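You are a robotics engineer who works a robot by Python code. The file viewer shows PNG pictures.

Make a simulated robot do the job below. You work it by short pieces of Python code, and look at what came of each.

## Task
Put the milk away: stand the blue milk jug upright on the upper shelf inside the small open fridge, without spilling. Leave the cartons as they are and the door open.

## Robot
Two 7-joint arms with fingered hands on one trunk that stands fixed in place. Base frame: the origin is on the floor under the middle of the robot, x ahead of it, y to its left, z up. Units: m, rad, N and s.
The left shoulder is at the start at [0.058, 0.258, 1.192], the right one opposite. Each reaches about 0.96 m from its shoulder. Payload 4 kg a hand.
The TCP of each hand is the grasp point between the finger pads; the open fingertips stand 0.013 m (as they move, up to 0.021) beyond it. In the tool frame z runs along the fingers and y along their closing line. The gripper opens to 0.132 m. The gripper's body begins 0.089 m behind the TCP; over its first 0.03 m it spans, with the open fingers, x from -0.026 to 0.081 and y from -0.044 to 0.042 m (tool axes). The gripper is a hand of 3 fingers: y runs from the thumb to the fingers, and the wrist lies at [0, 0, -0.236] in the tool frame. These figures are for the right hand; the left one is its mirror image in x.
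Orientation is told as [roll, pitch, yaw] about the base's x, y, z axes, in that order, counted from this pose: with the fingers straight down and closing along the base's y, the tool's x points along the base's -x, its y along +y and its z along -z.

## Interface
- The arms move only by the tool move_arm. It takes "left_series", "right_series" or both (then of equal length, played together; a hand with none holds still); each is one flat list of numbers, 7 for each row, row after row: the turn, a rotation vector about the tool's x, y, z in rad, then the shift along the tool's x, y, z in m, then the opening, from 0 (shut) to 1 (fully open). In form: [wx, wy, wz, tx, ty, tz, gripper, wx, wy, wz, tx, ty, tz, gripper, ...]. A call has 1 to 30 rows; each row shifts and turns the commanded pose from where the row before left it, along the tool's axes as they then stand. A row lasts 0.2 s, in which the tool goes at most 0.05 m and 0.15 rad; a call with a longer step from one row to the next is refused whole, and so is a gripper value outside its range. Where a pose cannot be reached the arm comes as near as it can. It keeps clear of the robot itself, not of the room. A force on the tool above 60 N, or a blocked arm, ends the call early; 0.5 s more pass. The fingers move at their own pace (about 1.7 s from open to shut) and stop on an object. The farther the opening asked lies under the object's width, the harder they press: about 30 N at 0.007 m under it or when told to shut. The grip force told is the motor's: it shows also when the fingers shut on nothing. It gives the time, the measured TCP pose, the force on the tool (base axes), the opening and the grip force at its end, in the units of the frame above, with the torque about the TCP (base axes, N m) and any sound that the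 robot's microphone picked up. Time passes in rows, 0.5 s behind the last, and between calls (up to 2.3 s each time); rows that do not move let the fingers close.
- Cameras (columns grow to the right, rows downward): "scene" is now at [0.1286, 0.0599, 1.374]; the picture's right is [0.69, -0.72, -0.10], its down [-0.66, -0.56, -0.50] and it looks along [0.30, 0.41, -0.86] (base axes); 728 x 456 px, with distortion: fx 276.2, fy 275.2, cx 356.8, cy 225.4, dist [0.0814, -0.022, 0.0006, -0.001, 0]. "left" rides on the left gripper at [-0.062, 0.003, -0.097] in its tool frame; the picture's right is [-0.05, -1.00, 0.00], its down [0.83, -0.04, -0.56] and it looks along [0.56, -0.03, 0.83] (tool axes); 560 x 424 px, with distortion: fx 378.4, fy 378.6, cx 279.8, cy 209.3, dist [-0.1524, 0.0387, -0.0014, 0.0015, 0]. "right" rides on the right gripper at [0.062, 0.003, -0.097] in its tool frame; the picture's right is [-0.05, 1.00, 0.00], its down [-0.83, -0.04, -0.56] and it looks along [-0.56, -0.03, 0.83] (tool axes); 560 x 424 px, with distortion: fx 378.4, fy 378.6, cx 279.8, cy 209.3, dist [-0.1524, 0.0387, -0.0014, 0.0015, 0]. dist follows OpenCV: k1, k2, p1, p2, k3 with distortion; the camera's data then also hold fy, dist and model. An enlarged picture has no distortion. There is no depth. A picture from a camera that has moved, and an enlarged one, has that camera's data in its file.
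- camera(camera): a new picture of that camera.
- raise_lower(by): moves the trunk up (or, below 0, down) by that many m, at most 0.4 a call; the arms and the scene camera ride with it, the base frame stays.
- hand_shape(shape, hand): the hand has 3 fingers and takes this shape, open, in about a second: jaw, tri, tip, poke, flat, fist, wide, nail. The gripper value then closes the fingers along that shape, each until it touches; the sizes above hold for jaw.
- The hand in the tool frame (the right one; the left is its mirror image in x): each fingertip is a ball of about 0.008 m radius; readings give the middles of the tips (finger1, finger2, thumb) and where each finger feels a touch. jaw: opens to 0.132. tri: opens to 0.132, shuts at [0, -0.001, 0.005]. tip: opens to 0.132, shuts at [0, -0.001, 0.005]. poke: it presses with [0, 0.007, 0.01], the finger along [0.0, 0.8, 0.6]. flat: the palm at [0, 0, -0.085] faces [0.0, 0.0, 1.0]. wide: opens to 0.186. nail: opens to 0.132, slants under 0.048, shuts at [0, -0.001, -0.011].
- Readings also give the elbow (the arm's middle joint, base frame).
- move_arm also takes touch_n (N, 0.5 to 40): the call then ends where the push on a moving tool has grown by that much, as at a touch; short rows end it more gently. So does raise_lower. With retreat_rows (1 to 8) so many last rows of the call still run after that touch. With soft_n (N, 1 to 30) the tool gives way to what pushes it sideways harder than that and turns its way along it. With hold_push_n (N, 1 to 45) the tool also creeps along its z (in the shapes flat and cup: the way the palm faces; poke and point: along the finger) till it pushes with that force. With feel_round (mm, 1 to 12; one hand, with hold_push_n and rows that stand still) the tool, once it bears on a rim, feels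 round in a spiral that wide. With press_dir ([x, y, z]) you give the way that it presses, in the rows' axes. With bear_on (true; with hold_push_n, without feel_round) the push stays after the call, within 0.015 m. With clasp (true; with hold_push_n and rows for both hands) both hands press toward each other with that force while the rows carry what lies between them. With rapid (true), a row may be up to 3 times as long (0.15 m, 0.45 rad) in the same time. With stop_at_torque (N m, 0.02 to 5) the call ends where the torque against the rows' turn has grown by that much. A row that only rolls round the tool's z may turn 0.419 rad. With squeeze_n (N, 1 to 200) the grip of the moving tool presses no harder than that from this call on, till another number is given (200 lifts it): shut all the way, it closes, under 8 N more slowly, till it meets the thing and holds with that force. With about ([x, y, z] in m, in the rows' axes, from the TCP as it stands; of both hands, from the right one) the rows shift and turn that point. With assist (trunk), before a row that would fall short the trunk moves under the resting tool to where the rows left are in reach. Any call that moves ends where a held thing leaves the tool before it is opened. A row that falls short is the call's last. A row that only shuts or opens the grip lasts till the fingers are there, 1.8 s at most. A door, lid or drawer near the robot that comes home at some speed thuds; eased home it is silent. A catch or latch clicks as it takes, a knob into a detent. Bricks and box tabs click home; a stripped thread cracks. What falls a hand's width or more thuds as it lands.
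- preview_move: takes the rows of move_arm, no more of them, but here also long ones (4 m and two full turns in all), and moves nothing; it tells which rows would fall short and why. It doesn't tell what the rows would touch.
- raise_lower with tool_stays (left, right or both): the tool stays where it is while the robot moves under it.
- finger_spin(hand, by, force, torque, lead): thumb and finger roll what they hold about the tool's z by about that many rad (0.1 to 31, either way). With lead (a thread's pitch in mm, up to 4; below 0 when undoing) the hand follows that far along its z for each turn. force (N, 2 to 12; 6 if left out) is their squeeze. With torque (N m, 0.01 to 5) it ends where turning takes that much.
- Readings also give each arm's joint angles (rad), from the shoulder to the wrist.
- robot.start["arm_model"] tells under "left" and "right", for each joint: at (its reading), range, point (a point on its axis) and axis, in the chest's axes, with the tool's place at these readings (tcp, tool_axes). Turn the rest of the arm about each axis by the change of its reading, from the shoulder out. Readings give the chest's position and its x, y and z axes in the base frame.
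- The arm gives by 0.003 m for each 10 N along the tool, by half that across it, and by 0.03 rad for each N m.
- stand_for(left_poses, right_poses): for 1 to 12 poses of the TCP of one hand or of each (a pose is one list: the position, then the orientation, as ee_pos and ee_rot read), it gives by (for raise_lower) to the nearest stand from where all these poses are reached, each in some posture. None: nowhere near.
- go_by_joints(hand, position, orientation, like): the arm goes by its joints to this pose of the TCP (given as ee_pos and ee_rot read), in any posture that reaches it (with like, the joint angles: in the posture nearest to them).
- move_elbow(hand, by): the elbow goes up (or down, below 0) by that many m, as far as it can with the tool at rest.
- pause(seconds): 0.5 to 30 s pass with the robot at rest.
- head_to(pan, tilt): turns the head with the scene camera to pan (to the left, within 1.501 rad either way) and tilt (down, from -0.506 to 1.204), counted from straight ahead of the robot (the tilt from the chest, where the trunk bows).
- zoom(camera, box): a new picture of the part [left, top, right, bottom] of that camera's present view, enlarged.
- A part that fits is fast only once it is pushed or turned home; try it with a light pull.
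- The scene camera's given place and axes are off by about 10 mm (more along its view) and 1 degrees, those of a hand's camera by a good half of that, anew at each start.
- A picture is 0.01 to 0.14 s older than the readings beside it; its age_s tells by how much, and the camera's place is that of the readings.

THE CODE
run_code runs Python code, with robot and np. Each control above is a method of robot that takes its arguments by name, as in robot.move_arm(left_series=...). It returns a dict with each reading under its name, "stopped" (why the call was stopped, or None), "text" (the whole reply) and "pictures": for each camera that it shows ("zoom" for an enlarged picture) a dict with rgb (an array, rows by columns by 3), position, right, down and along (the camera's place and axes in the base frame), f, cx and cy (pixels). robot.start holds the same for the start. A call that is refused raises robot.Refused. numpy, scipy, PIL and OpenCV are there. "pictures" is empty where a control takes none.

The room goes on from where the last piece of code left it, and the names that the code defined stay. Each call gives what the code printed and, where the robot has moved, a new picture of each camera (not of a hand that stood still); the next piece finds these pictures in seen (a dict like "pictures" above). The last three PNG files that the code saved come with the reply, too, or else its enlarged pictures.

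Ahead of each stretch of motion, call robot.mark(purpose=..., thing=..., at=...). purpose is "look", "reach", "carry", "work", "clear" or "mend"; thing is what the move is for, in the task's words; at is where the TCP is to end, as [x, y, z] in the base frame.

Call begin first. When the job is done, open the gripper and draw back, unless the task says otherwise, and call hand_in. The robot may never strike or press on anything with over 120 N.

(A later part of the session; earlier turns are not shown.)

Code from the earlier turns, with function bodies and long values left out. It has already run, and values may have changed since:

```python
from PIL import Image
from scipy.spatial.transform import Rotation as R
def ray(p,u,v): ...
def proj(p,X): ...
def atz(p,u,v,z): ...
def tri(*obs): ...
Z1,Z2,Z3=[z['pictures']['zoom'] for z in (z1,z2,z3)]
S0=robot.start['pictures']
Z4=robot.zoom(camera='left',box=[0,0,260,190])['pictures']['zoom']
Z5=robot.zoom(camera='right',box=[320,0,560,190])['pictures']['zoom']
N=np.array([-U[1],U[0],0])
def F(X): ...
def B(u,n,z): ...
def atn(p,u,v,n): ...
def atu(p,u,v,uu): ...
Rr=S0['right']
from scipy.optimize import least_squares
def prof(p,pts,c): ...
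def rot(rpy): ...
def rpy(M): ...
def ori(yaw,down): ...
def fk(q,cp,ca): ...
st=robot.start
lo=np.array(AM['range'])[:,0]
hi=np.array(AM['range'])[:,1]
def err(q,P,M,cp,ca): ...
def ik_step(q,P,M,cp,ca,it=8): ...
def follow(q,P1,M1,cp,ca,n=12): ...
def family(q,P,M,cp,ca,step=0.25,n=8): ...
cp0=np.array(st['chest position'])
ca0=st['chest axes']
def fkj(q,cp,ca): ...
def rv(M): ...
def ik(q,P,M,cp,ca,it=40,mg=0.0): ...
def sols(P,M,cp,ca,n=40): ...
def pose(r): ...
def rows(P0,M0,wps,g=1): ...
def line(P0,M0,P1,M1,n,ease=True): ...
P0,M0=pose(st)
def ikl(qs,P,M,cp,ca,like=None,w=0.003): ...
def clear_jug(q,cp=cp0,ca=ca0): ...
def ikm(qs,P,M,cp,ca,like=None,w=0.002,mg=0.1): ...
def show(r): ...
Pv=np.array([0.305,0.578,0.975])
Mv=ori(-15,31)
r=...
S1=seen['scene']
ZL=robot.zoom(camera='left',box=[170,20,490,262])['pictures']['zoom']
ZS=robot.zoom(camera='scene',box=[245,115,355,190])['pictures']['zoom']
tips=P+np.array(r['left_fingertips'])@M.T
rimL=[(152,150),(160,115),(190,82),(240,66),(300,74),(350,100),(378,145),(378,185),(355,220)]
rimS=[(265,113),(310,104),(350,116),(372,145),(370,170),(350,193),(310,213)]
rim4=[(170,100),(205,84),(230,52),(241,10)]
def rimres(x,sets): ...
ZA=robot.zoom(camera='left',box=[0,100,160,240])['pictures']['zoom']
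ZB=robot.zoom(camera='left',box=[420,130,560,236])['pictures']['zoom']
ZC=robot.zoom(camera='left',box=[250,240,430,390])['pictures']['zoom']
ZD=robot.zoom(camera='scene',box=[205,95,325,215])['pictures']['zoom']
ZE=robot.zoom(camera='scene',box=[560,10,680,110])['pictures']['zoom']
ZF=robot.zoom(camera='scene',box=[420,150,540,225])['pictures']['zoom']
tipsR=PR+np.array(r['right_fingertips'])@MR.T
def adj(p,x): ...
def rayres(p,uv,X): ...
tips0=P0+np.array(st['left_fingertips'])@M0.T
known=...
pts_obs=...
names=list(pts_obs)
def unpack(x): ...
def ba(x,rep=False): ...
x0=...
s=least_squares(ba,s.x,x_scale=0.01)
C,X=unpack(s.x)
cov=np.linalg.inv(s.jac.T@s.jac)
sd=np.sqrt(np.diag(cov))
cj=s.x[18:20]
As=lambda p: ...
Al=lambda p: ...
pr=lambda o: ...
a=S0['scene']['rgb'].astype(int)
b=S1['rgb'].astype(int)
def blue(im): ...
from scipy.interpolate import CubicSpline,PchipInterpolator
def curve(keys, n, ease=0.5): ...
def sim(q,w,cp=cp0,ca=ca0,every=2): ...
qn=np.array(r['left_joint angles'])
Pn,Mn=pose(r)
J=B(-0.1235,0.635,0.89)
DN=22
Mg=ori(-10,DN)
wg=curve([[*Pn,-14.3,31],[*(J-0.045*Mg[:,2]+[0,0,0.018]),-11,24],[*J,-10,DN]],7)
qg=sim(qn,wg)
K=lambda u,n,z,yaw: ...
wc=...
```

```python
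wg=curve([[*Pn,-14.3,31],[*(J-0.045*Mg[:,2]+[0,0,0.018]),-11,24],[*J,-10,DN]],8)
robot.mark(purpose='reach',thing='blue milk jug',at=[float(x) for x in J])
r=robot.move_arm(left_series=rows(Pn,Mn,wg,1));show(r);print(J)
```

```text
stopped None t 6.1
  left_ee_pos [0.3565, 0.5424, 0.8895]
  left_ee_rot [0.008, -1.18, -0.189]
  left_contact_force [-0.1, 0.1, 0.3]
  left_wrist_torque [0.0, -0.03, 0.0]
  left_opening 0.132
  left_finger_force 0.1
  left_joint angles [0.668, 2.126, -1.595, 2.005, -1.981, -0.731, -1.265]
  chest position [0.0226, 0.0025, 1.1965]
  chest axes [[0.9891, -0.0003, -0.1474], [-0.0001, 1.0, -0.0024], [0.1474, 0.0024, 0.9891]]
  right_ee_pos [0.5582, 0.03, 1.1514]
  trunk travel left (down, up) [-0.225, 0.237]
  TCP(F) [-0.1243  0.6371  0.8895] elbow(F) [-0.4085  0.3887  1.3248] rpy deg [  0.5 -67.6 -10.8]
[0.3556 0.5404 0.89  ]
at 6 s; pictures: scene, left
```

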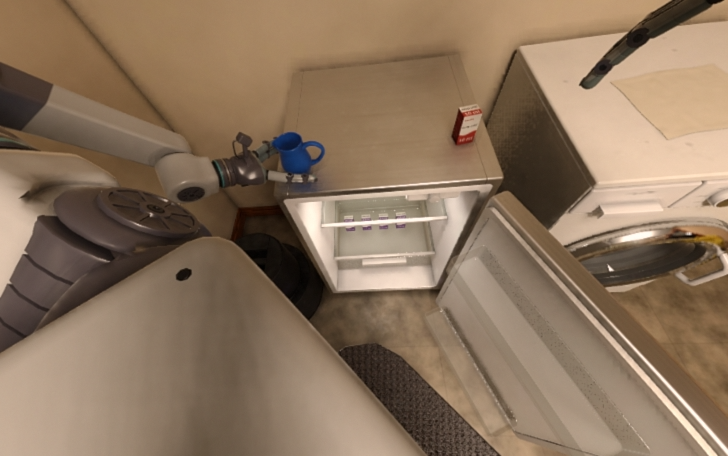

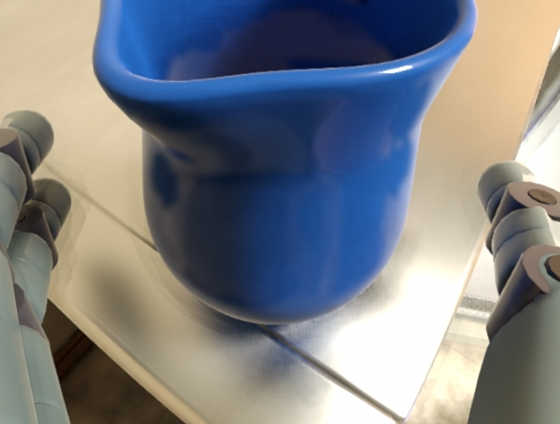

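```python
L2=seen['left'];P,M=pose(r)
print('L',pr(prof(Al(L2),[(143,140),(143,175),(148,220),(170,268),(205,302)],cj)))
print('R',pr(prof(Al(L2),[(420,125),(415,170),(405,220),(383,270),(345,303)],cj)))
print('seam',F(atz(Al(L2),402,421,0.85)),F(atz(Al(L2),272,333,0.85)))
print('basefront',F(atz(Al(L2),272,325,0.852)))
ZG=robot.zoom(camera='scene',box=[205,110,345,200])['pictures']['zoom']
print(proj(As(ZG),P+np.array(r['left_fingertips'])@M.T))
```

```text
L [(0.0305, 0.922), (0.0329, 0.914), (0.0357, 0.9), (0.0357, 0.873), (0.0289, 0.826)]
R [(0.0299, 0.93), (0.0328, 0.921), (0.0361, 0.907), (0.038, 0.885), (0.0331, 0.844)]
seam [-0.1484  0.5666  0.85  ] [-0.148   0.6166  0.85  ]
basefront [-0.1462  0.6179  0.852 ]
[[403.0758 146.7467]
 [401.9184 187.3144]
 [549.1684 338.9678]]
at 6 s; pictures: 046_zoom.png
```

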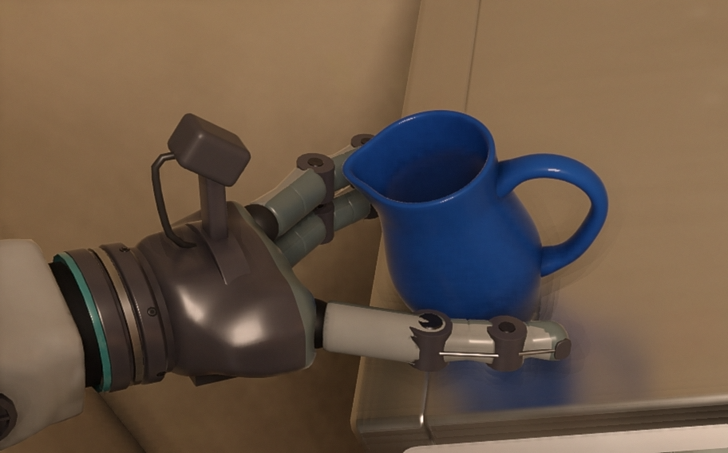

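```python
def apply(P,M,ser):
    for k in np.array(ser).reshape(-1,7):
        P=P+M@k[3:6];M=M@R.from_rotvec(k[:3]).as_matrix()
    return P,M
Pc,Mc=apply(Pv,Mv,rows(Pn,Mn,wg,1));print(Pc,np.degrees(rpy(Mc)))
ser=[0,0,0,0,-0.002,0,0.85]+[0,0,0,0,0,0,0]+[0,0,0,0,0,0,0]
robot.mark(purpose='reach',thing='blue milk jug',at=[float(x) for x in J])
r=robot.move_arm(left_series=ser);Pc,Mc=apply(Pc,Mc,ser);print(r['text'][:900]);show(r)
```

```text
[0.3561 0.5426 0.8899] [  0.5425 -68.0578 -10.8355]
t: 9.7
left_ee_pos: [0.3569, 0.5402, 0.8895]
left_ee_rot: [0.008, -1.191, -0.19]
left_contact_force: [0.3, 0.0, 0.7]
left_mean force: [0.59, 0.06, 0.13]
left_wrist_torque: [-0.01, 0.04, -0.01]
left_opening: 0.0629
left_finger_force: 29.8
left_shape: jaw
left_fingertips: [[-0.0128, 0.0381, 0.0048], [0.0122, 0.0387, 0.0055], [0.0001, -0.0422, 0.003]]
left_touch: [[-0.0099, 0.034, 0.004], [0.01, 0.0339, 0.0052], [0.0008, -0.0371, 0.0038]]
left_joint angles: [0.677, 2.119, -1.607, 2.005, -1.972, -0.742, -1.281]
left_elbow: [-0.0205, 0.5648, 1.319]
right_ee_pos: [0.5581, 0.0297, 1.1514]
right_ee_rot: [-0.001, 0.001, 0.001]
right_contact_force: [0.2, -0.8, 0.0]
right_mean force: [-0.08, -0.09, -0.19]
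right_wrist_torque: [-0.01, -0.01, -0.03]
right_opening: 0.132
right_finger_force: 0.0
right_shape: jaw
right_fingertips: [[0.0116, 0.0746, 0.0043], [-0.0122, 0.0738, 0.005], [-0.0005, -0.0749, 0.
stopped None t 9.7
  left_ee_pos [0.3569, 0.5402, 0.8895]
  left_ee_rot [0.008, -1.191, -0.19]
  left_contact_force [0.3, 0.0, 0.7]
  left_wrist_torque [-0.01, 0.04, -0.01]
  left_opening 0.0629
  left_finger_force 29.8
  left_joint angles [0.677, 2.119, -1.607, 2.005, -1.972, -0.742, -1.281]
  chest position [0.0226, 0.0023, 1.1965]
  chest axes [[0.9891, -0.0004, -0.1474], [0.0001, 1.0, -0.0023], [0.1474, 0.0023, 0.9891]]
  right_ee_pos [0.5581, 0.0297, 1.1514]
  trunk travel left (down, up) [-0.225, 0.237]
  TCP(F) [-0.1224  0.6358  0.8895] elbow(F) [-0.4095  0.3895  1.319 ] rpy deg [  0.5 -68.2 -10.9]
at 10 s; pictures: scene, left
```

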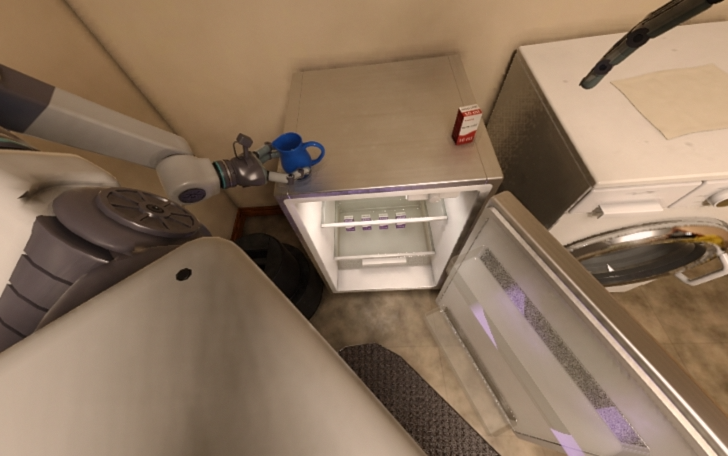

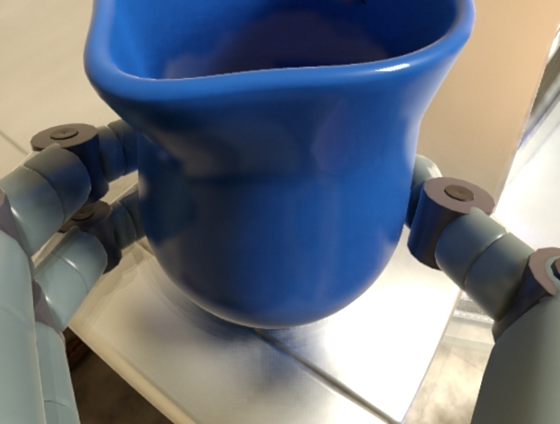

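```python
YW=-10.8
def curve2(P,M,keys,n,ease=0.5):
    # keys: (u,n,z,dyaw in deg from Mhold); turns only about the vertical
    y0=np.degrees(R.from_matrix(M@Mhold.T).as_rotvec()[2])
    Kk=np.array([[*F(P),y0]]+keys,float);d=np.r_[0,np.cumsum(np.linalg.norm(np.diff(Kk,axis=0)*[1,1,1,0.003],axis=1))];d/=d[-1]
    f=PchipInterpolator(d,Kk);s=np.linspace(0,1,n+1)[1:];s=(1-ease)*s+ease*(3*s**2-2*s**3)
    return [(B(*k[:3]),R.from_euler('z',k[3],degrees=True).as_matrix()@Mhold) for k in f(s)]
Mhold=Mc.copy();L3=seen['left']
w=curve2(Pc,Mc,[[-0.1225,0.633,0.906,0],[-0.1225,0.615,0.92,0]],4,0.6)
ser=rows(Pc,Mc,w,0)
robot.mark(purpose='carry',thing='blue milk jug',at=[float(x) for x in w[-1][0]])
r=robot.move_arm(left_series=ser);Pc,Mc=apply(Pc,Mc,ser);show(r);print(r['left_touch'],r['left_fingertips'])
```

```text
stopped None t 10.9
  left_ee_pos [0.3417, 0.5259, 0.921]
  left_ee_rot [0.006, -1.187, -0.19]
  left_contact_force [0.4, -0.2, -3.1]
  left_wrist_torque [0.0, 0.01, 0.03]
  left_opening 0.0632
  left_finger_force 30.3
  left_joint angles [0.661, 2.234, -1.587, 2.112, -1.974, -0.737, -1.267]
  chest position [0.0224, 0.0024, 1.1965]
  chest axes [[0.9891, -0.0004, -0.1472], [0.0, 1.0, -0.0024], [0.1472, 0.0024, 0.9891]]
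  right_ee_pos [0.558, 0.0298, 1.1515]
  trunk travel left (down, up) [-0.225, 0.237]
  TCP(F) [-0.1233  0.6149  0.921 ] elbow(F) [-0.4049  0.3678  1.3519] rpy deg [  0.3 -68.  -10.9]
[[-0.0098, 0.0327, 0.0037], [0.0102, 0.0345, 0.0046], [0.0, -0.0367, 0.0043]] [[-0.0128, 0.0381, 0.0048], [0.0122, 0.0387, 0.0055], [0.0001, -0.0422, 0.003]]
at 11 s; pictures: scene, left
```

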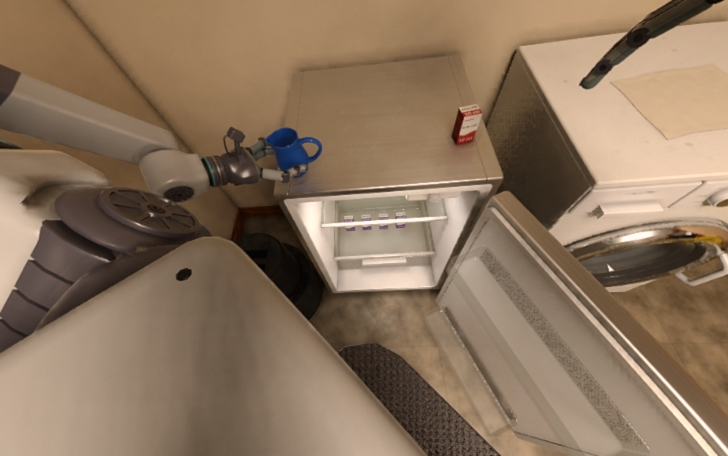

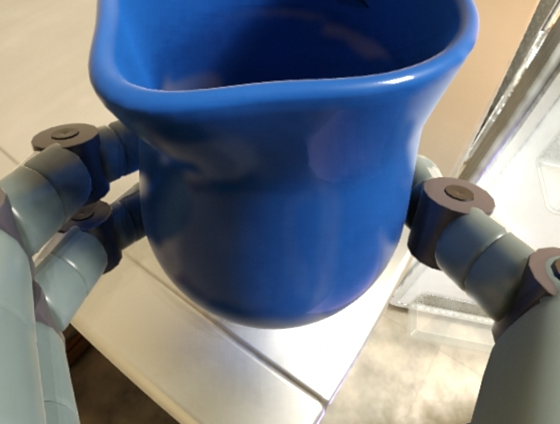

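```python
cp=np.array(r['chest position']);ca=r['chest axes'];qn=np.array(r['left_joint angles'])
def fore_gap(q,cp=cp,ca=ca):
    pts=fkj(q,cp,ca)[2];g=[]
    for s_ in np.linspace(0,1,21):
        p=F(pts[3]+(pts[5]-pts[3])*s_)
        top=np.linalg.norm([max(-0.19-p[0],0),max(0.563-p[1],0),max(0.805-p[2],p[2]-0.85,0)])
        side=np.linalg.norm([max(-0.19-p[0],p[0]+0.14,0),max(0.563-p[1],0),max(p[2]-0.85,0)])
        g.append(min(top,side))
    return min(g)
def run(q,w):
    mm=9
    for x in w:
        q,e,pts=ik(q,x[0],x[1],cp,ca);mm=min(mm,(q-lo).min(),(hi-q).min())
    return q,e,mm,F(pts[3])
V={'A':[[-0.125,0.52,0.918,2],[-0.12,0.485,0.87,5],[-0.07,0.48,0.72,25],[0.02,0.52,0.60,45],[0.04,0.62,0.585,50],[0.05,0.74,0.565,50]],
'B':[[-0.12,0.52,0.918,0],[-0.11,0.485,0.87,0],[-0.06,0.48,0.72,5],[0.04,0.52,0.60,25],[0.06,0.62,0.585,35],[0.07,0.74,0.565,35]],
'C':[[-0.11,0.52,0.918,12],[-0.10,0.48,0.87,22],[-0.06,0.47,0.72,45],[0.02,0.52,0.60,58],[0.04,0.62,0.585,60],[0.05,0.74,0.565,60]],
'D':[[-0.07,0.52,0.918,0],[-0.03,0.485,0.87,5],[0.05,0.48,0.72,25],[0.09,0.52,0.60,45],[0.09,0.62,0.585,52],[0.09,0.74,0.565,55]],
'E':[[-0.02,0.52,0.918,0],[0.04,0.485,0.87,5],[0.09,0.48,0.72,25],[0.09,0.52,0.60,45],[0.09,0.62,0.585,52],[0.09,0.74,0.565,55]],
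'G':[[-0.15,0.52,0.918,0],[-0.15,0.485,0.87,5],[-0.10,0.48,0.72,25],[0.04,0.52,0.60,45],[0.09,0.62,0.585,52],[0.09,0.74,0.565,55]]}
for k,v in V.items():
    q,e,mm,el=run(qn,curve2(Pc,Mc,v,30,0.2));print(k,q.round(2),round(e,4),'margin',round(mm,2),'elbow',el.round(2),'gap',round(fore_gap(q),3))
w=curve2(Pc,Mc,V['D'],30,0.2);q=run(qn,w)[0]
for qq in family(q,w[-1][0],w[-1][1],cp,ca,0.4,6): print('   ',qq.round(2),F(fkj(qq,cp,ca)[2][3]).round(2),round(fore_gap(qq),3))
```

```text
A [ 0.92  0.72 -2.16  1.09 -0.26 -1.2  -1.95] 0.0 margin 0.02 elbow [-0.15  0.5   0.98] gap 0.053
B [ 0.87  0.78 -2.07  1.04 -0.61 -1.02 -1.91] 0.0 margin 0.21 elbow [-0.18  0.5   0.99] gap 0.046
C [ 0.92  0.65 -2.12  1.06 -0.07 -1.28 -2.  ] 0.0 margin 0.01 elbow [-0.13  0.49  0.97] gap 0.057
D [ 0.82  0.62 -1.9   0.98 -0.24 -1.21 -2.11] 0.0 margin 0.12 elbow [-0.13  0.47  0.96] gap 0.066
E [ 0.75  0.62 -1.78  0.97 -0.32 -1.19 -2.15] 0.0 margin 0.07 elbow [-0.14  0.46  0.95] gap 0.071
G [ 0.9   0.61 -2.07  1.   -0.15 -1.22 -2.05] 0.0 margin 0.04 elbow [-0.12  0.48  0.97] gap 0.061
    [ 0.22  0.19 -0.18  0.84 -1.49 -0.73 -2.55] [-0.14  0.31  0.86] 0.138
    [ 0.25  0.31 -0.45  0.84 -1.25 -0.84 -2.52] [-0.16  0.33  0.87] 0.131
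    [ 0.32  0.42 -0.72  0.86 -1.02 -0.94 -2.47] [-0.17  0.37  0.88] 0.12
    [ 0.41  0.51 -1.01  0.89 -0.81 -1.03 -2.4 ] [-0.17  0.4   0.9 ] 0.107
    [ 0.53  0.58 -1.31  0.91 -0.61 -1.1  -2.31] [-0.16  0.42  0.92] 0.092
    [ 0.67  0.62 -1.6   0.95 -0.42 -1.16 -2.21] [-0.15  0.45  0.94] 0.078
    [ 0.82  0.62 -1.9   0.98 -0.24 -1.21 -2.11] [-0.13  0.47  0.96] 0.066
    [ 0.97  0.59 -2.2   1.02 -0.07 -1.23 -1.99] [-0.11  0.49  0.98] 0.057
    [ 1.1   0.52 -2.49  1.05  0.12 -1.24 -1.86] [-0.08  0.5   1.  ] 0.053
    [ 1.13  0.49 -2.57  1.07  0.17 -1.23 -1.83] [-0.07  0.5   1.  ] 0.052
at 11 s; pictures: none, as the robot has not moved
```

```python
for z in (0.45,0.55,0.65): print(z,[F(atz(As(Z2),*uv,z)).round(3) for uv in [(535,330),(550,292),(650,258),(620,453)]])
w=curve2(Pc,Mc,[[-0.075,0.52,0.918,0],[-0.035,0.485,0.868,5],[0.04,0.48,0.72,25],[0.075,0.505,0.625,44],[0.08,0.54,0.61,50]],22,0.6)
q,e,mm,el=run(qn,w);print(q.round(2),e,mm,el)
for p,m in w: print(F(p).round(3),end=' ')
ser=rows(Pc,Mc,w,0);a=np.array(ser).reshape(-1,7);print(np.linalg.norm(a[:,3:6],axis=1).max(),np.linalg.norm(a[:,:3],axis=1).max())
pv=robot.preview_move(left_series=ser);print(pv['text'])
if 'every row is in reach' in pv['text'] and min(F(atz(As(Z2),535,330,z))[0] for z in (0.45,0.55,0.65))>0.21:
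    robot.mark(purpose='carry',thing='blue milk jug',at=[float(x) for x in w[-1][0]])
    r=robot.move_arm(left_series=ser);Pc,Mc=apply(Pc,Mc,ser);show(r);print(r.get('left_touch'),F(Pc))
```

```text
0.45 [array([0.293, 0.498, 0.45 ]), array([0.319, 0.544, 0.45 ]), array([0.444, 0.579, 0.45 ]), array([0.354, 0.355, 0.45 ])]
0.55 [array([0.267, 0.459, 0.55 ]), array([0.29, 0.5 , 0.55]), array([0.402, 0.532, 0.55 ]), array([0.321, 0.332, 0.55 ])]
0.65 [array([0.241, 0.421, 0.65 ]), array([0.262, 0.457, 0.65 ]), array([0.36 , 0.485, 0.65 ]), array([0.289, 0.309, 0.65 ])]
[ 0.73  0.71 -1.97  1.56 -0.37 -1.69 -2.15] 5.312996169658364e-07 0.12630947066211418 [-0.177   0.4683  0.9551]
[-0.118  0.602  0.92 ] [-0.112  0.587  0.92 ] [-0.104  0.569  0.92 ] [-0.095  0.55   0.919] [-0.084  0.532  0.919] [-0.071  0.516  0.917] [-0.057  0.499  0.902] [-0.041  0.487  0.877] [-0.027  0.484  0.855] [-0.012  0.483  0.83 ] [0.001 0.481 0.804] [0.014 0.481 0.778] [0.026 0.48  0.751] [0.037 0.48  0.726] [0.047 0.481 0.702] [0.057 0.485 0.678] [0.064 0.49  0.655] [0.071 0.497 0.638] [0.075 0.504 0.626] [0.077 0.515 0.618] [0.079 0.529 0.613] [0.08 0.54 0.61] 0.031496204137181086 0.07590423648136016
every row is in reach
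left fingertips at the last pose, as now bent (base frame): [[0.418, 0.366, 0.619], [0.41, 0.361, 0.597], [0.464, 0.301, 0.608]]
stopped None t 15.8
  left_ee_pos [0.434, 0.3304, 0.6104]
  left_ee_rot [0.004, -1.189, 0.686]
  left_contact_force [1.0, -0.2, -3.1]
  left_wrist_torque [0.01, 0.03, -0.02]
  left_opening 0.0627
  left_finger_force 30.1
  left_joint angles [0.639, 0.735, -1.843, 1.559, -0.459, -1.676, -2.208]
  chest position [0.0229, 0.0015, 1.1959]
  chest axes [[0.9889, -0.0002, -0.1483], [0.0, 1.0, -0.0013], [0.1483, 0.0013, 0.9889]]
  right_ee_pos [0.5581, 0.0299, 1.1514]
  trunk travel left (down, up) [-0.225, 0.237]
  TCP(F) [0.0794 0.5396 0.6104] elbow(F) [-0.1949  0.457   0.9496] rpy deg [  0.2 -68.1  39.3]
[[-0.0101, 0.0333, 0.0037], [0.0093, 0.0341, 0.0049], [0.0015, -0.0369, 0.0045]] [0.08 0.54 0.61]
at 16 s; pictures: scene, left
```

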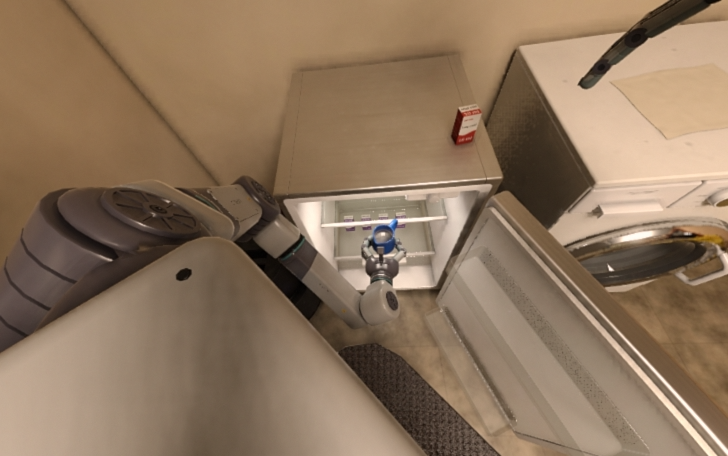

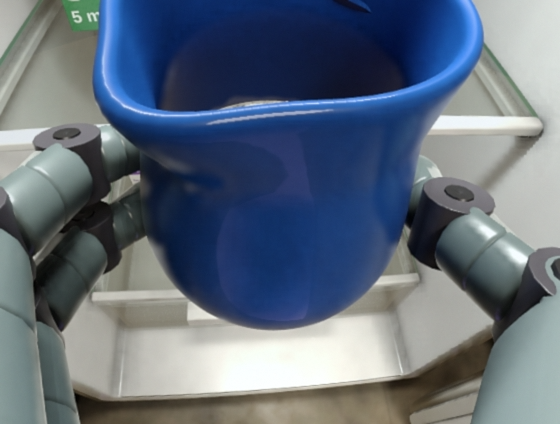

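```python
L4=seen['left'];S4=seen['scene']
ZI=robot.zoom(camera='left',box=[0,0,220,166])['pictures']['zoom']
ZJ=robot.zoom(camera='left',box=[380,20,560,156])['pictures']['zoom']
ZK=robot.zoom(camera='scene',box=[305,180,465,280])['pictures']['zoom']
X_,e=tri((Al(L4),542,126),(As(Z2),538,176));print('shelf right end',F(X_),e)
X_,e=tri((Al(L4),418,279),(As(Z2),501,283));print('low right end',F(X_),e)
X_,e=tri((Al(L4),93,298),(As(Z2),198,297));print('low left end',F(X_),e)
X_,e=tri((Al(L4),188,324),(As(Z2),284,321));print('drawer handle',F(X_),e)
```

```text
shelf right end [0.3184 0.6707 0.5085] [np.float64(0.001796491137405271), np.float64(0.0017964911374052995)]
low right end [0.3234 0.6764 0.1945] [np.float64(0.0020712220255457744), np.float64(0.0020712220255455723)]
low left end [-0.1373  0.6724  0.2203] [np.float64(0.0004961434726755936), np.float64(0.000496143472675823)]
drawer handle [-0.0105  0.6374  0.1935] [np.float64(0.001777300813808971), np.float64(0.0017773008138088208)]
at 16 s; pictures: 054_zoom.png, 055_zoom.png, 056_zoom.png
```

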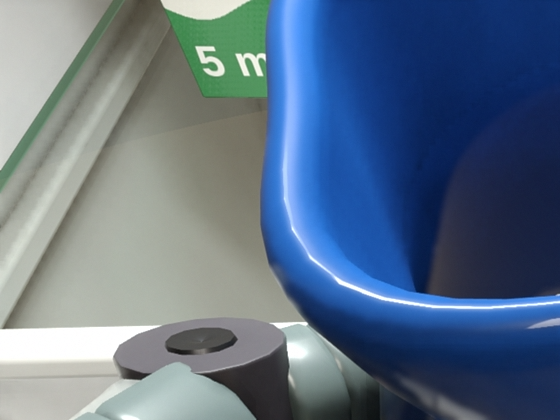

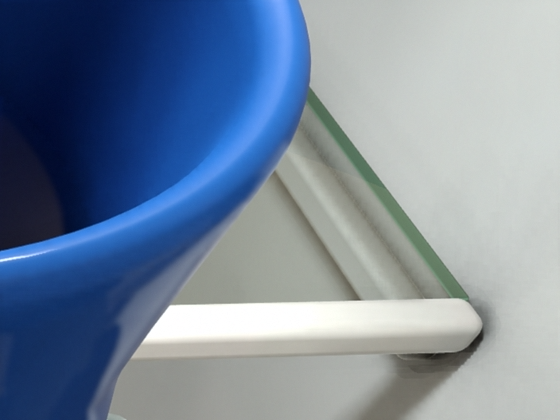

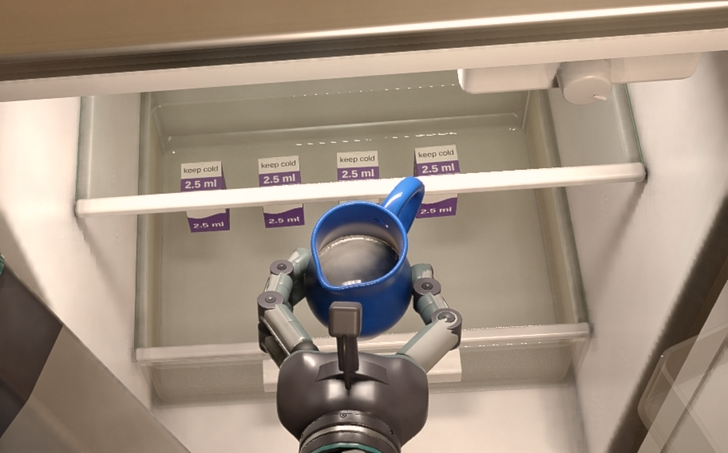

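```python
print('green',[F(atz(Al(ZI),*uv,0.51)) for uv in [(203,97),(266,97)]])
print('visible limit',[F(atz(As(ZK),*uv,0.51)) for uv in [(85,98),(250,84),(450,70)]])
print('shelf strip',[F(atz(As(ZK),*uv,0.512)) for uv in [(80,200),(80,216),(640,163),(640,181)]],[F(atz(Al(ZJ),*uv,0.512)) for uv in [(440,299),(440,325),(170,307)]],F(atz(Al(ZI),20,331,0.512)))
# jug features in the tool frame at the grip, then rigid fit to the later views
Pg=np.array([0.3569,0.5402,0.8895]);Mgr=rot([0.008,-1.191,-0.19])
hs=np.array([0,0.004,0.012,0.025,0.038,0.05,0.065,0.08,0.088,0.097,0.101]);rs=np.array([0.025,0.028,0.032,0.0355,0.0368,0.036,0.0328,0.0295,0.029,0.0312,0.031])
hh=np.linspace(0,0.101,60);rr=np.interp(hh,hs,rs);aa=np.linspace(0,2*np.pi,240)
cJ=B(-0.1232,0.6346,0.85)
body=np.array([[cJ[0]+r_*np.cos(a_),cJ[1]+r_*np.sin(a_),0.85+h_] for h_,r_ in zip(hh,rr) for a_ in aa])
rimin=np.array([[cJ[0]+0.0285*np.cos(a_),cJ[1]+0.0285*np.sin(a_),0.951] for a_ in aa])
cam=Al(L3)
def feats(th,dz,dx=0):
    T=lambda X:(X-Pg)@R.from_rotvec(Mgr[:,1]*th).as_matrix().T+Pg+[dx,0,dz]
    b=proj(cam,T(body[:len(aa)*30]));ri=proj(cam,T(rimin));near=ri[(np.abs(ri[:,0]-330)<25)&(ri[:,1]>-20)]
    return b[:,1].max(),near[:,1].max(),ri[:,0].max()
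for th in (0,-2,-4,-6,2): print(th,np.round(feats(np.radians(th),0),1))
print('dz',np.round(feats(0,-0.002),1),'dx',np.round(feats(0,0,-0.002),1))
def edge(im):
    m=blue(im.astype(int));return [int(np.nonzero(m[200:345,x])[0].max()+200) for x in (250,275,300)]
print(edge(L3['rgb']),edge(L4['rgb']))
Image.fromarray(np.hstack([L3['rgb'],L4['rgb']]).astype(np.uint8)).save('cmp.png')
```

```text
green [array([-0.0837,  0.8195,  0.51  ]), array([-0.0591,  0.8193,  0.51  ])]
visible limit [array([-0.1355,  0.7854,  0.51  ]), array([0.0082, 0.7861, 0.51  ]), array([0.1792, 0.7839, 0.51  ])]
shelf strip [array([-0.1362,  0.6807,  0.512 ]), array([-0.1357,  0.6654,  0.512 ]), array([0.3171, 0.6756, 0.512 ]), array([0.3139, 0.6589, 0.512 ])] [array([0.3077, 0.6799, 0.512 ]), array([0.302 , 0.6692, 0.512 ]), array([0.2256, 0.6798, 0.512 ])] [-0.1053  0.6822  0.512 ]
0 [329.4  60.7 454.1]
-2 [327.5  79.7 457.3]
-4 [326.7  99.6 460.4]
-6 [325.7 120.2 463.3]
2 [331.3  42.8 450.9]
dz [331.3  75.3 449.6] dx [335.7  71.2 460.1]
[332, 338, 322] [324, 326, 324]
at 16 s; pictures: cmp.png
```

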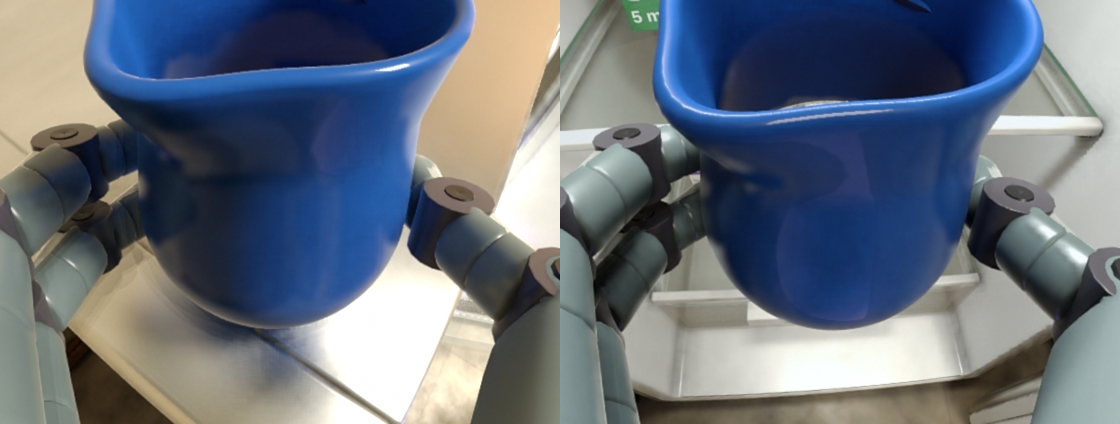

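```python
cp=np.array(r['chest position']);ca=r['chest axes'];qn=np.array(r['left_joint angles'])
def gap2(q):
    pts=fkj(q,cp,ca)[2];out=[]
    for a_,b_ in ((pts[3],pts[4]),(pts[4],pts[5])):
        g=[]
        for s_ in np.linspace(0,1,21):
            p=F(a_+(b_-a_)*s_)
            g.append(min(np.linalg.norm([max(-0.19-p[0],0),max(0.56-p[1],0),max(0.805-p[2],p[2]-0.85,0)]),np.linalg.norm([max(-0.19-p[0],p[0]+0.14,0),max(0.56-p[1],0),max(p[2]-0.85,0)])))
        out.append(round(float(min(g)),3))
    return out
print(proj(As(S4),fkj(qn,cp,ca)[2][3:]))
for dy in (40,50):
  w=curve2(Pc,Mc,[[0.085,0.65,0.58,dy],[0.09,0.735,0.572,dy],[0.09,0.737,0.548,dy]],12)
  for qq in family(qn,Pc,Mc,cp,ca,0.4,4):
    el0=F(fkj(qq,cp,ca)[2][3])
    if el0[2]>0.96: continue
    q,e,mm,el=run(qq,w);print(dy,'elbow now',el0.round(3),'-> end',el.round(3),q.round(2),round(e,4),'margin',round(mm,2),'gap',gap2(q))
ZM=robot.zoom(camera='scene',box=[200,160,420,340])['pictures']['zoom']
```

```text
[[244.0251 209.6219]
 [288.2742 245.3701]
 [379.6916 305.3425]
 [380.3819 287.3393]]
40 elbow now [-0.267  0.291  0.883] -> end [-0.199  0.385  0.896] [ 0.3   0.55 -0.83  0.85 -1.22 -0.74 -2.26] 0.0 margin 0.41 gap [0.123, 0.103]
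40 elbow now [-0.261  0.344  0.896] -> end [-0.197  0.409  0.91 ] [ 0.39  0.61 -1.08  0.87 -1.04 -0.82 -2.21] 0.0 margin 0.49 gap [0.103, 0.09]
40 elbow now [-0.245  0.388  0.911] -> end [-0.19   0.432  0.925] [ 0.5   0.66 -1.35  0.88 -0.88 -0.9  -2.15] 0.0 margin 0.54 gap [0.083, 0.077]
40 elbow now [-0.222  0.426  0.928] -> end [-0.178  0.454  0.941] [ 0.63  0.69 -1.63  0.9  -0.72 -0.97 -2.08] 0.0 margin 0.46 gap [0.065, 0.06]
40 elbow now [-0.195  0.457  0.948] -> end [-0.159  0.472  0.957] [ 0.77  0.68 -1.91  0.93 -0.56 -1.03 -1.99] 0.0 margin 0.38 gap [0.049, 0.046]
50 elbow now [-0.267  0.291  0.883] -> end [-0.17   0.37   0.884] [ 0.32  0.44 -0.78  0.81 -1.09 -0.86 -2.37] 0.0 margin 0.4 gap [0.141, 0.13]
50 elbow now [-0.261  0.344  0.896] -> end [-0.172  0.395  0.897] [ 0.4   0.52 -1.03  0.83 -0.91 -0.94 -2.31] 0.0 margin 0.49 gap [0.12, 0.113]
50 elbow now [-0.245  0.388  0.911] -> end [-0.167  0.419  0.912] [ 0.5   0.57 -1.29  0.85 -0.73 -1.01 -2.25] 0.0 margin 0.53 gap [0.099, 0.094]
50 elbow now [-0.222  0.426  0.928] -> end [-0.158  0.441  0.928] [ 0.62  0.61 -1.56  0.88 -0.56 -1.07 -2.17] 0.0 margin 0.44 gap [0.08, 0.076]
50 elbow now [-0.195  0.457  0.948] -> end [-0.142  0.461  0.944] [ 0.75  0.61 -1.84  0.91 -0.39 -1.12 -2.08] 0.0 margin 0.37 gap [0.064, 0.06]
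at 16 s; pictures: 057_zoom.png
```

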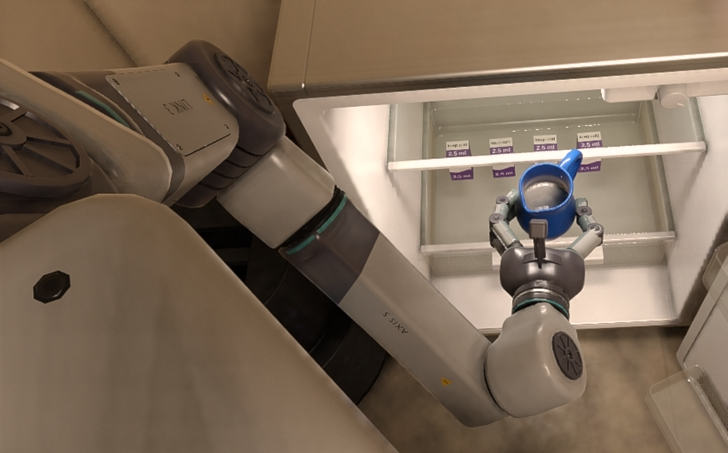

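```python
robot.mark(purpose='carry',thing='blue milk jug',at=[float(x) for x in Pc])
r=robot.move_elbow(hand='left',by=-0.05);show(r);print(r['text'][:200])
cp=np.array(r['chest position']);ca=r['chest axes'];qn=np.array(r['left_joint angles'])
for dy in (40,45):
    w=curve2(Pc,Mc,[[0.085,0.65,0.58,dy],[0.09,0.735,0.572,dy],[0.09,0.737,0.548,dy]],12)
    q,e,mm,el=run(qn,w);print(dy,el.round(3),q.round(2),round(e,4),round(mm,2),gap2(q))
```

```text
stopped None t 17.4
  left_ee_pos [0.4352, 0.3302, 0.6092]
  left_ee_rot [0.007, -1.187, 0.682]
  left_contact_force [0.6, -0.1, -3.0]
  left_wrist_torque [0.01, 0.02, -0.03]
  left_opening 0.0627
  left_finger_force 30.2
  left_joint angles [0.134, 0.641, -1.127, 1.492, -0.873, -1.443, -2.491]
  chest position [0.0228, 0.0024, 1.1963]
  chest axes [[0.989, -0.0002, -0.1476], [0.0, 1.0, -0.0012], [0.1476, 0.0012, 0.989]]
  right_ee_pos [0.5583, 0.0298, 1.1514]
  trunk travel left (down, up) [-0.225, 0.237]
  TCP(F) [0.0804 0.5403 0.6092] elbow(F) [-0.2548  0.3626  0.9021] rpy deg [  0.4 -68.   39.1]
t: 17.4
left_ee_pos: [0.4352, 0.3302, 0.6092]
left_ee_rot: [0.007, -1.187, 0.682]
left_contact_force: [0.6, -0.1, -3.0]
left_wrist_torque: [0.01, 0.02, -0.03]
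left_opening: 0.0627
left_finger_force: 3
40 [-0.195  0.418  0.916] [ 0.43  0.63 -1.18  0.87 -0.98 -0.85 -2.19] 0.0 0.52 [0.095, 0.085]
45 [-0.184  0.411  0.909] [ 0.43  0.59 -1.15  0.86 -0.9  -0.91 -2.25] 0.0 0.52 [0.104, 0.097]
at 17 s; pictures: scene
```

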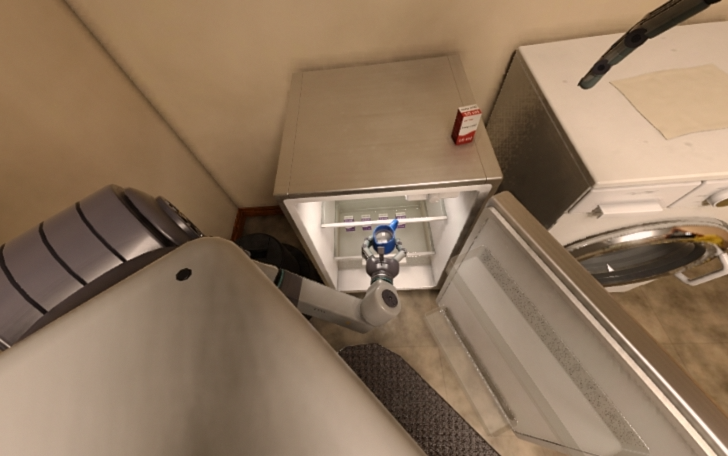

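```python
w=curve2(Pc,Mc,[[0.085,0.64,0.598,46],[0.089,0.71,0.586,43],[0.09,0.737,0.570,43]],10,0.7)
w=[(p,m@R.from_rotvec([0,np.radians(3.0)*min(1,(i+1)/8),0]).as_matrix()) for i,(p,m) in enumerate(w)]
ser=rows(Pc,Mc,w,0)
pv=robot.preview_move(left_series=ser);print(pv['text'])
if 'every row is in reach' in pv['text']:
    robot.mark(purpose='carry',thing='blue milk jug',at=[float(x) for x in w[-1][0]])
    r=robot.move_arm(left_series=ser);Pc,Mc=apply(Pc,Mc,ser);show(r);print(r.get('left_touch'),F(Pc))
    cp=np.array(r['chest position']);ca=r['chest axes'];qn=np.array(r['left_joint angles']);print(gap2(qn))
    ZN=robot.zoom(camera='scene',box=[305,170,465,270])['pictures']['zoom']
```

```text
every row is in reach
left fingertips at the last pose, as now bent (base frame): [[0.568, 0.501, 0.579], [0.558, 0.497, 0.557], [0.605, 0.431, 0.568]]
stopped None t 19.9
  left_ee_pos [0.5807, 0.4634, 0.57]
  left_ee_rot [0.002, -1.137, 0.565]
  left_contact_force [0.0, 0.5, -3.4]
  left_wrist_torque [0.0, 0.02, -0.02]
  left_opening 0.0624
  left_finger_force 29.7
  left_joint angles [0.389, 0.693, -1.105, 1.061, -0.831, -0.895, -2.372]
  chest position [0.0227, 0.0014, 1.1969]
  chest axes [[0.9889, -0.0002, -0.1483], [0.0, 1.0, -0.0018], [0.1483, 0.0017, 0.9889]]
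  right_ee_pos [0.5582, 0.0299, 1.1513]
  trunk travel left (down, up) [-0.225, 0.237]
  TCP(F) [0.0913 0.7373 0.57  ] elbow(F) [-0.2178  0.4246  0.9229] rpy deg [  0.1 -65.1  32.4]
[[-0.0106, 0.0316, 0.0036], [0.0095, 0.0335, 0.0045], [0.0012, -0.0376, 0.0036]] [0.09  0.737 0.57 ]
[0.096, 0.083]
at 20 s; pictures: scene, left, 062_zoom.png
```

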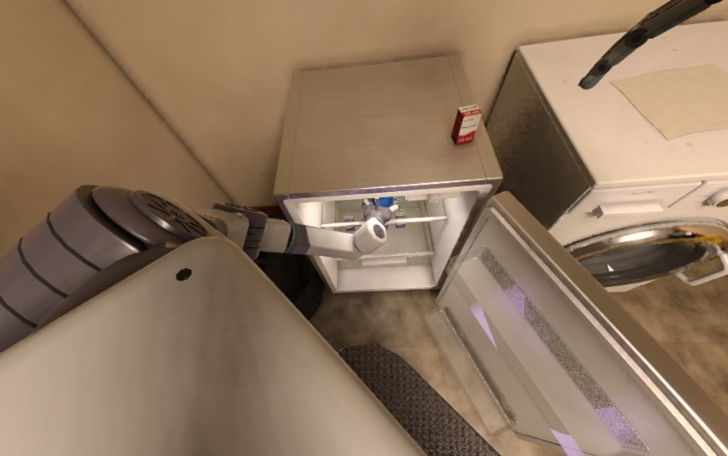

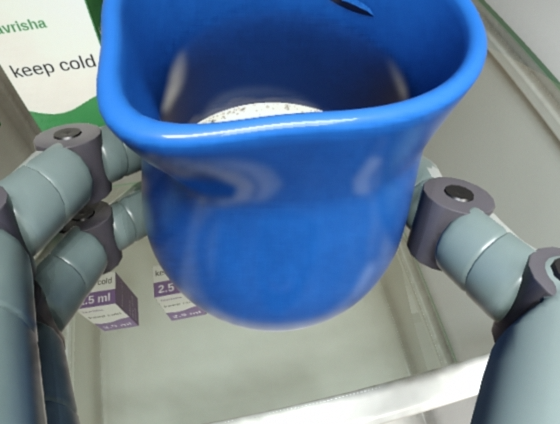

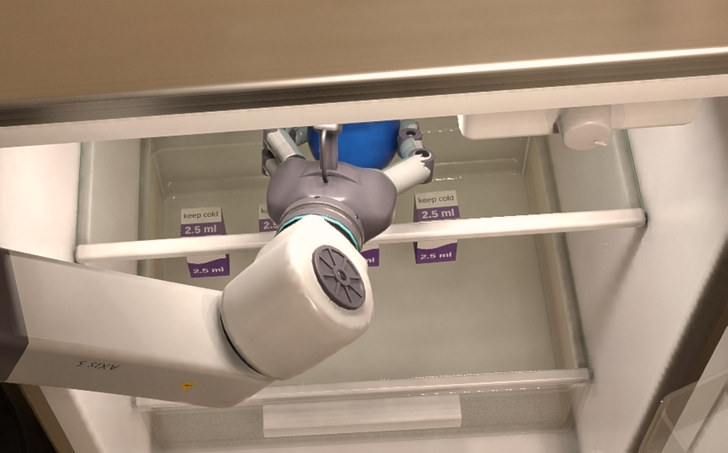

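```python
L5=seen['left']
print('green2',[F(atz(Al(L5),*uv,0.51)) for uv in [(60,160),(110,150)]],'strip',[F(atz(Al(L5),*uv,0.512)) for uv in [(300,403),(480,358)]])
w=[(Pc+[0,0,-0.005*(i+1)],Mc@R.from_rotvec([0,np.radians(0.8)*min(1,(i+1)/2),0]).as_matrix()) for i in range(8)]
ser=rows(Pc,Mc,w,0)
robot.mark(purpose='carry',thing='blue milk jug',at=[float(Pc[0]),float(Pc[1]),0.548])
r=robot.move_arm(left_series=ser,touch_n=2.5);show(r);print(r['text'][:400])
```

```text
green2 [array([-0.0013,  0.8139,  0.51  ]), array([0.025 , 0.8153, 0.51  ])] strip [array([0.0926, 0.682 , 0.512 ]), array([0.1663, 0.6804, 0.512 ])]
stopped stopped in row 5 (left hand): the force on the tool changed by as much as was asked; the commanded pose now lies on the row's line, as far along as the tool got t 21.4
  left_ee_pos [0.5787, 0.4636, 0.5541]
  left_ee_rot [0.013, -1.118, 0.557]
  left_contact_force [0.7, -0.2, -2.4]
  left_wrist_torque [-0.02, -0.04, -0.03]
  left_opening 0.0624
  left_finger_force 29.8
  left_joint angles [0.398, 0.665, -1.114, 1.002, -0.833, -0.864, -2.358]
  chest position [0.0226, 0.0013, 1.1969]
  chest axes [[0.989, -0.0003, -0.1482], [0.0, 1.0, -0.0017], [0.1482, 0.0017, 0.989]]
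  right_ee_pos [0.5583, 0.03, 1.1511]
  trunk travel left (down, up) [-0.225, 0.237]
  TCP(F) [0.0897 0.736  0.5541] elbow(F) [-0.2102  0.4159  0.9181] rpy deg [  0.7 -64.1  31.9]
t: 21.4
left_ee_pos: [0.5787, 0.4636, 0.5541]
left_ee_rot: [0.013, -1.118, 0.557]
left_contact_force: [0.7, -0.2, -2.4]
left_wrist_torque: [-0.02, -0.04, -0.03]
left_opening: 0.0624
left_finger_force: 29.8
left_shape: jaw
left_fingertips: [[-0.0116, 0.037, 0.0048], [0.0122, 0.0387, 0.0055], [0.0001, -0.0422, 0.003]]
left_touch: [[-0.0098, 0.032, 0.0043], [0.0104, 0.0343, 0.0053], [0.0015, -0.0369,
at 21 s; pictures: scene, left
```

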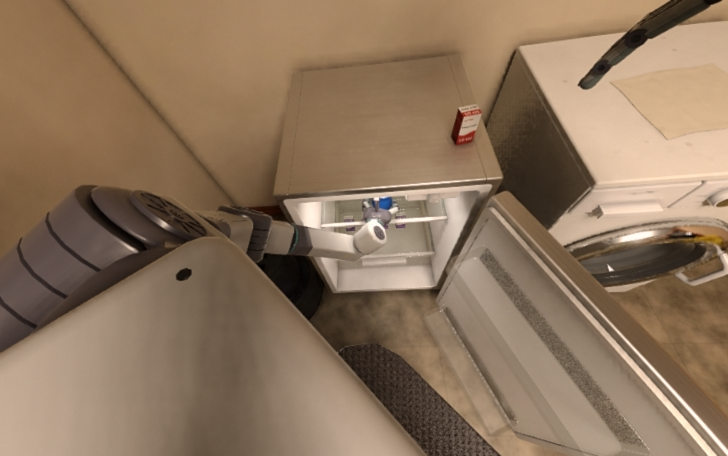

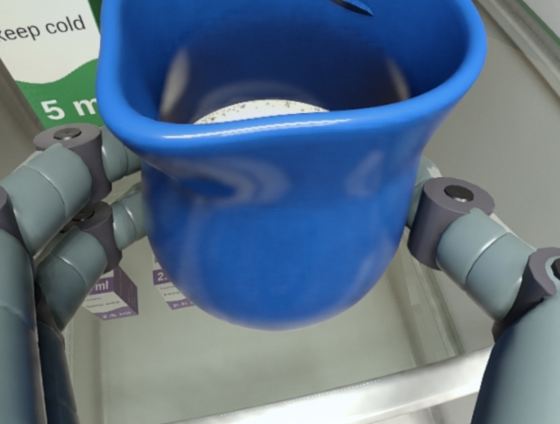

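```python
Pc,Mc=pose(r)
ser=rows(Pc,Mc,[(Pc+[0,0,-0.001],Mc)]*4,0)
r=robot.move_arm(left_series=ser);Pc,Mc=apply(Pc,Mc,ser);show(r);print(r.get('left_mean force'))
```

```text
stopped None t 22.2
  left_ee_pos [0.579, 0.4639, 0.5537]
  left_ee_rot [0.005, -1.12, 0.563]
  left_contact_force [0.1, 0.4, 1.1]
  left_wrist_torque [-0.04, -0.09, 0.0]
  left_opening 0.0624
  left_finger_force 30.0
  left_joint angles [0.4, 0.661, -1.115, 0.993, -0.838, -0.862, -2.349]
  chest position [0.0225, 0.0015, 1.1958]
  chest axes [[0.989, -0.0002, -0.1476], [0.0, 1.0, -0.0014], [0.1476, 0.0014, 0.989]]
  right_ee_pos [0.558, 0.0297, 1.1514]
  trunk travel left (down, up) [-0.225, 0.237]
  TCP(F) [0.0897 0.7365 0.5537] elbow(F) [-0.2097  0.4183  0.9197] rpy deg [  0.3 -64.2  32.3]
[-0.39, 0.27, 0.66]
at 22 s; pictures: scene
```

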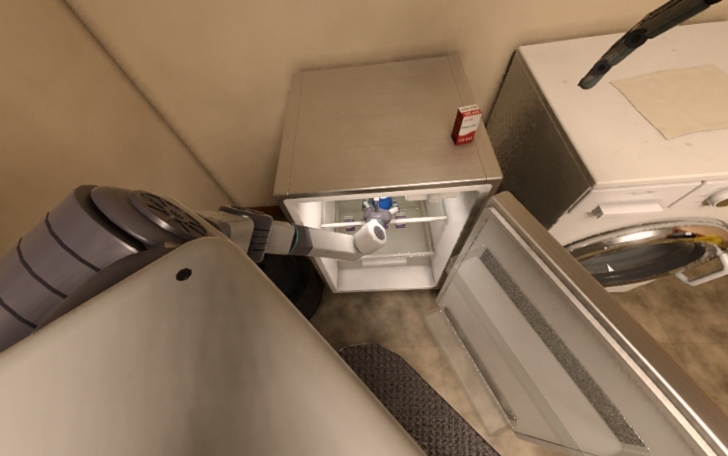

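```python
cp=np.array(r['chest position']);ca=r['chest axes'];qn=np.array(r['left_joint angles'])
Mhold=Mc.copy()
k1=F(Pc-0.075*Mc[:,2])
w=curve2(Pc,Mc,[[*k1,0],[0.072,0.59,0.622,3],[0.08,0.505,0.655,8]],10,0.7)
q,e,mm,el=run(qn,w);print(q.round(2),e,mm,el)
ser=[0,0,0,0,0,0,1]+rows(Pc,Mc,w,1)
pv=robot.preview_move(left_series=ser);print(pv['text'])
if 'every row is in reach' in pv['text'] and el[1]>0.31:
    robot.mark(purpose='clear',thing='blue milk jug',at=[float(x) for x in w[-1][0]])
    r=robot.move_arm(left_series=ser);Pc,Mc=apply(Pc,Mc,ser);show(r);print([l for l in r['text'].split('\n') if 'sound' in l or 'hear' in l])
    ZO=robot.zoom(camera='scene',box=[305,170,465,270])['pictures']['zoom']
```

```text
[ 0.08  0.68 -1.11  1.72 -0.81 -1.54 -2.61] 5.095505683957754e-07 0.3872172320872105 [-0.2752  0.3601  0.9095]
every row is in reach
left fingertips at the last pose, as now bent (base frame): [[0.394, 0.34, 0.663], [0.385, 0.335, 0.642], [0.441, 0.276, 0.653]]
stopped None t 27.3
  left_ee_pos [0.4114, 0.3056, 0.6541]
  left_ee_rot [0.013, -1.12, 0.696]
  left_contact_force [0.5, -0.2, -0.1]
  left_wrist_torque [0.0, 0.03, -0.01]
  left_opening 0.1317
  left_finger_force 0.1
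  left_joint angles [0.077, 0.681, -1.105, 1.723, -0.822, -1.546, -2.616]
  chest position [0.022, 0.0012, 1.1957]
  chest axes [[0.9891, -0.0001, -0.1473], [0.0, 1.0, -0.0011], [0.1473, 0.0011, 0.9891]]
  right_ee_pos [0.5581, 0.0298, 1.1514]
  trunk travel left (down, up) [-0.225, 0.237]
  TCP(F) [0.0805 0.5061 0.6541] elbow(F) [-0.2792  0.3588  0.909 ] rpy deg [  0.7 -64.2  39.9]
[]
at 27 s; pictures: scene, left, 070_zoom.png
```

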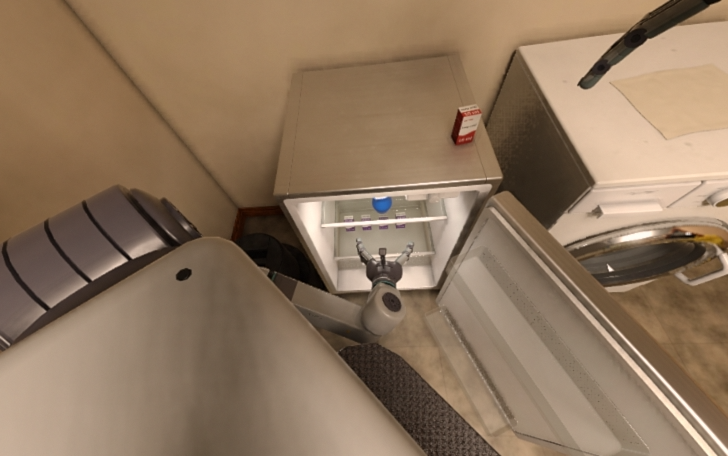

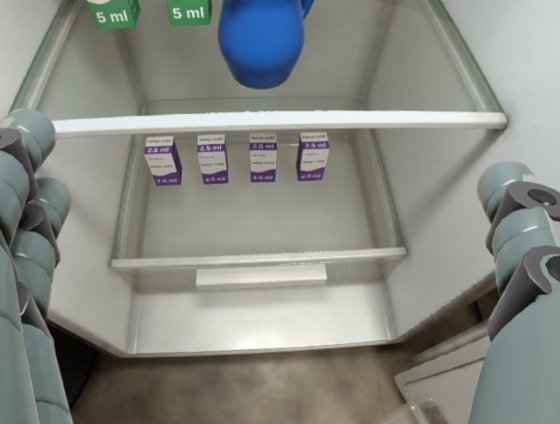

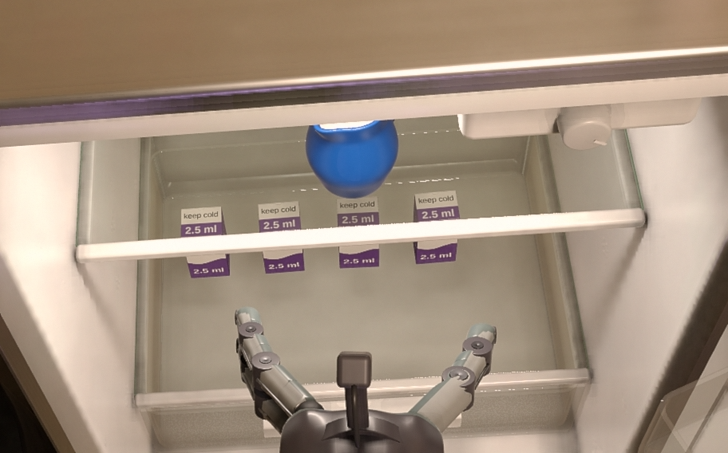

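```python
L6=seen['left'];S6=seen['scene']
ZP=robot.zoom(camera='left',box=[70,0,350,150])['pictures']['zoom']
print('base front',F(atz(Al(L6),262,88,0.516)),'strip back',F(atz(Al(L6),262,113,0.516)))
print('green',[F(atz(Al(L6),*uv,0.51)) for uv in [(98,29),(135,28),(171,26),(209,25)]])
print('left',pr(prof(Al(L6),[(221,10),(218,38),(225,62),(236,80)],np.array([0.086,0.735]))),'right',pr(prof(Al(L6),[(301,10),(304,38),(298,62),(288,79)],np.array([0.086,0.735]))))
Image.fromarray(np.vstack([S0['scene']['rgb'],S6['rgb']]).astype(np.uint8)).save('cmp2.png')
Image.fromarray(ZP['rgb'].astype(np.uint8)).save('zp.png')
```

```text
base front [0.088  0.7057 0.516 ] strip back [0.0866 0.675  0.516 ]
green [array([-0.0837,  0.8178,  0.51  ]), array([-0.0426,  0.8151,  0.51  ]), array([-0.0039,  0.8153,  0.51  ]), array([0.0366, 0.8144, 0.51  ])]
left [(0.0301, 0.575), (0.0346, 0.55), (0.0303, 0.524), (0.0214, 0.502)] right [(0.0344, 0.577), (0.0392, 0.551), (0.0361, 0.525), (0.0283, 0.504)]
at 27 s; pictures: cmp2.png, zp.png
```

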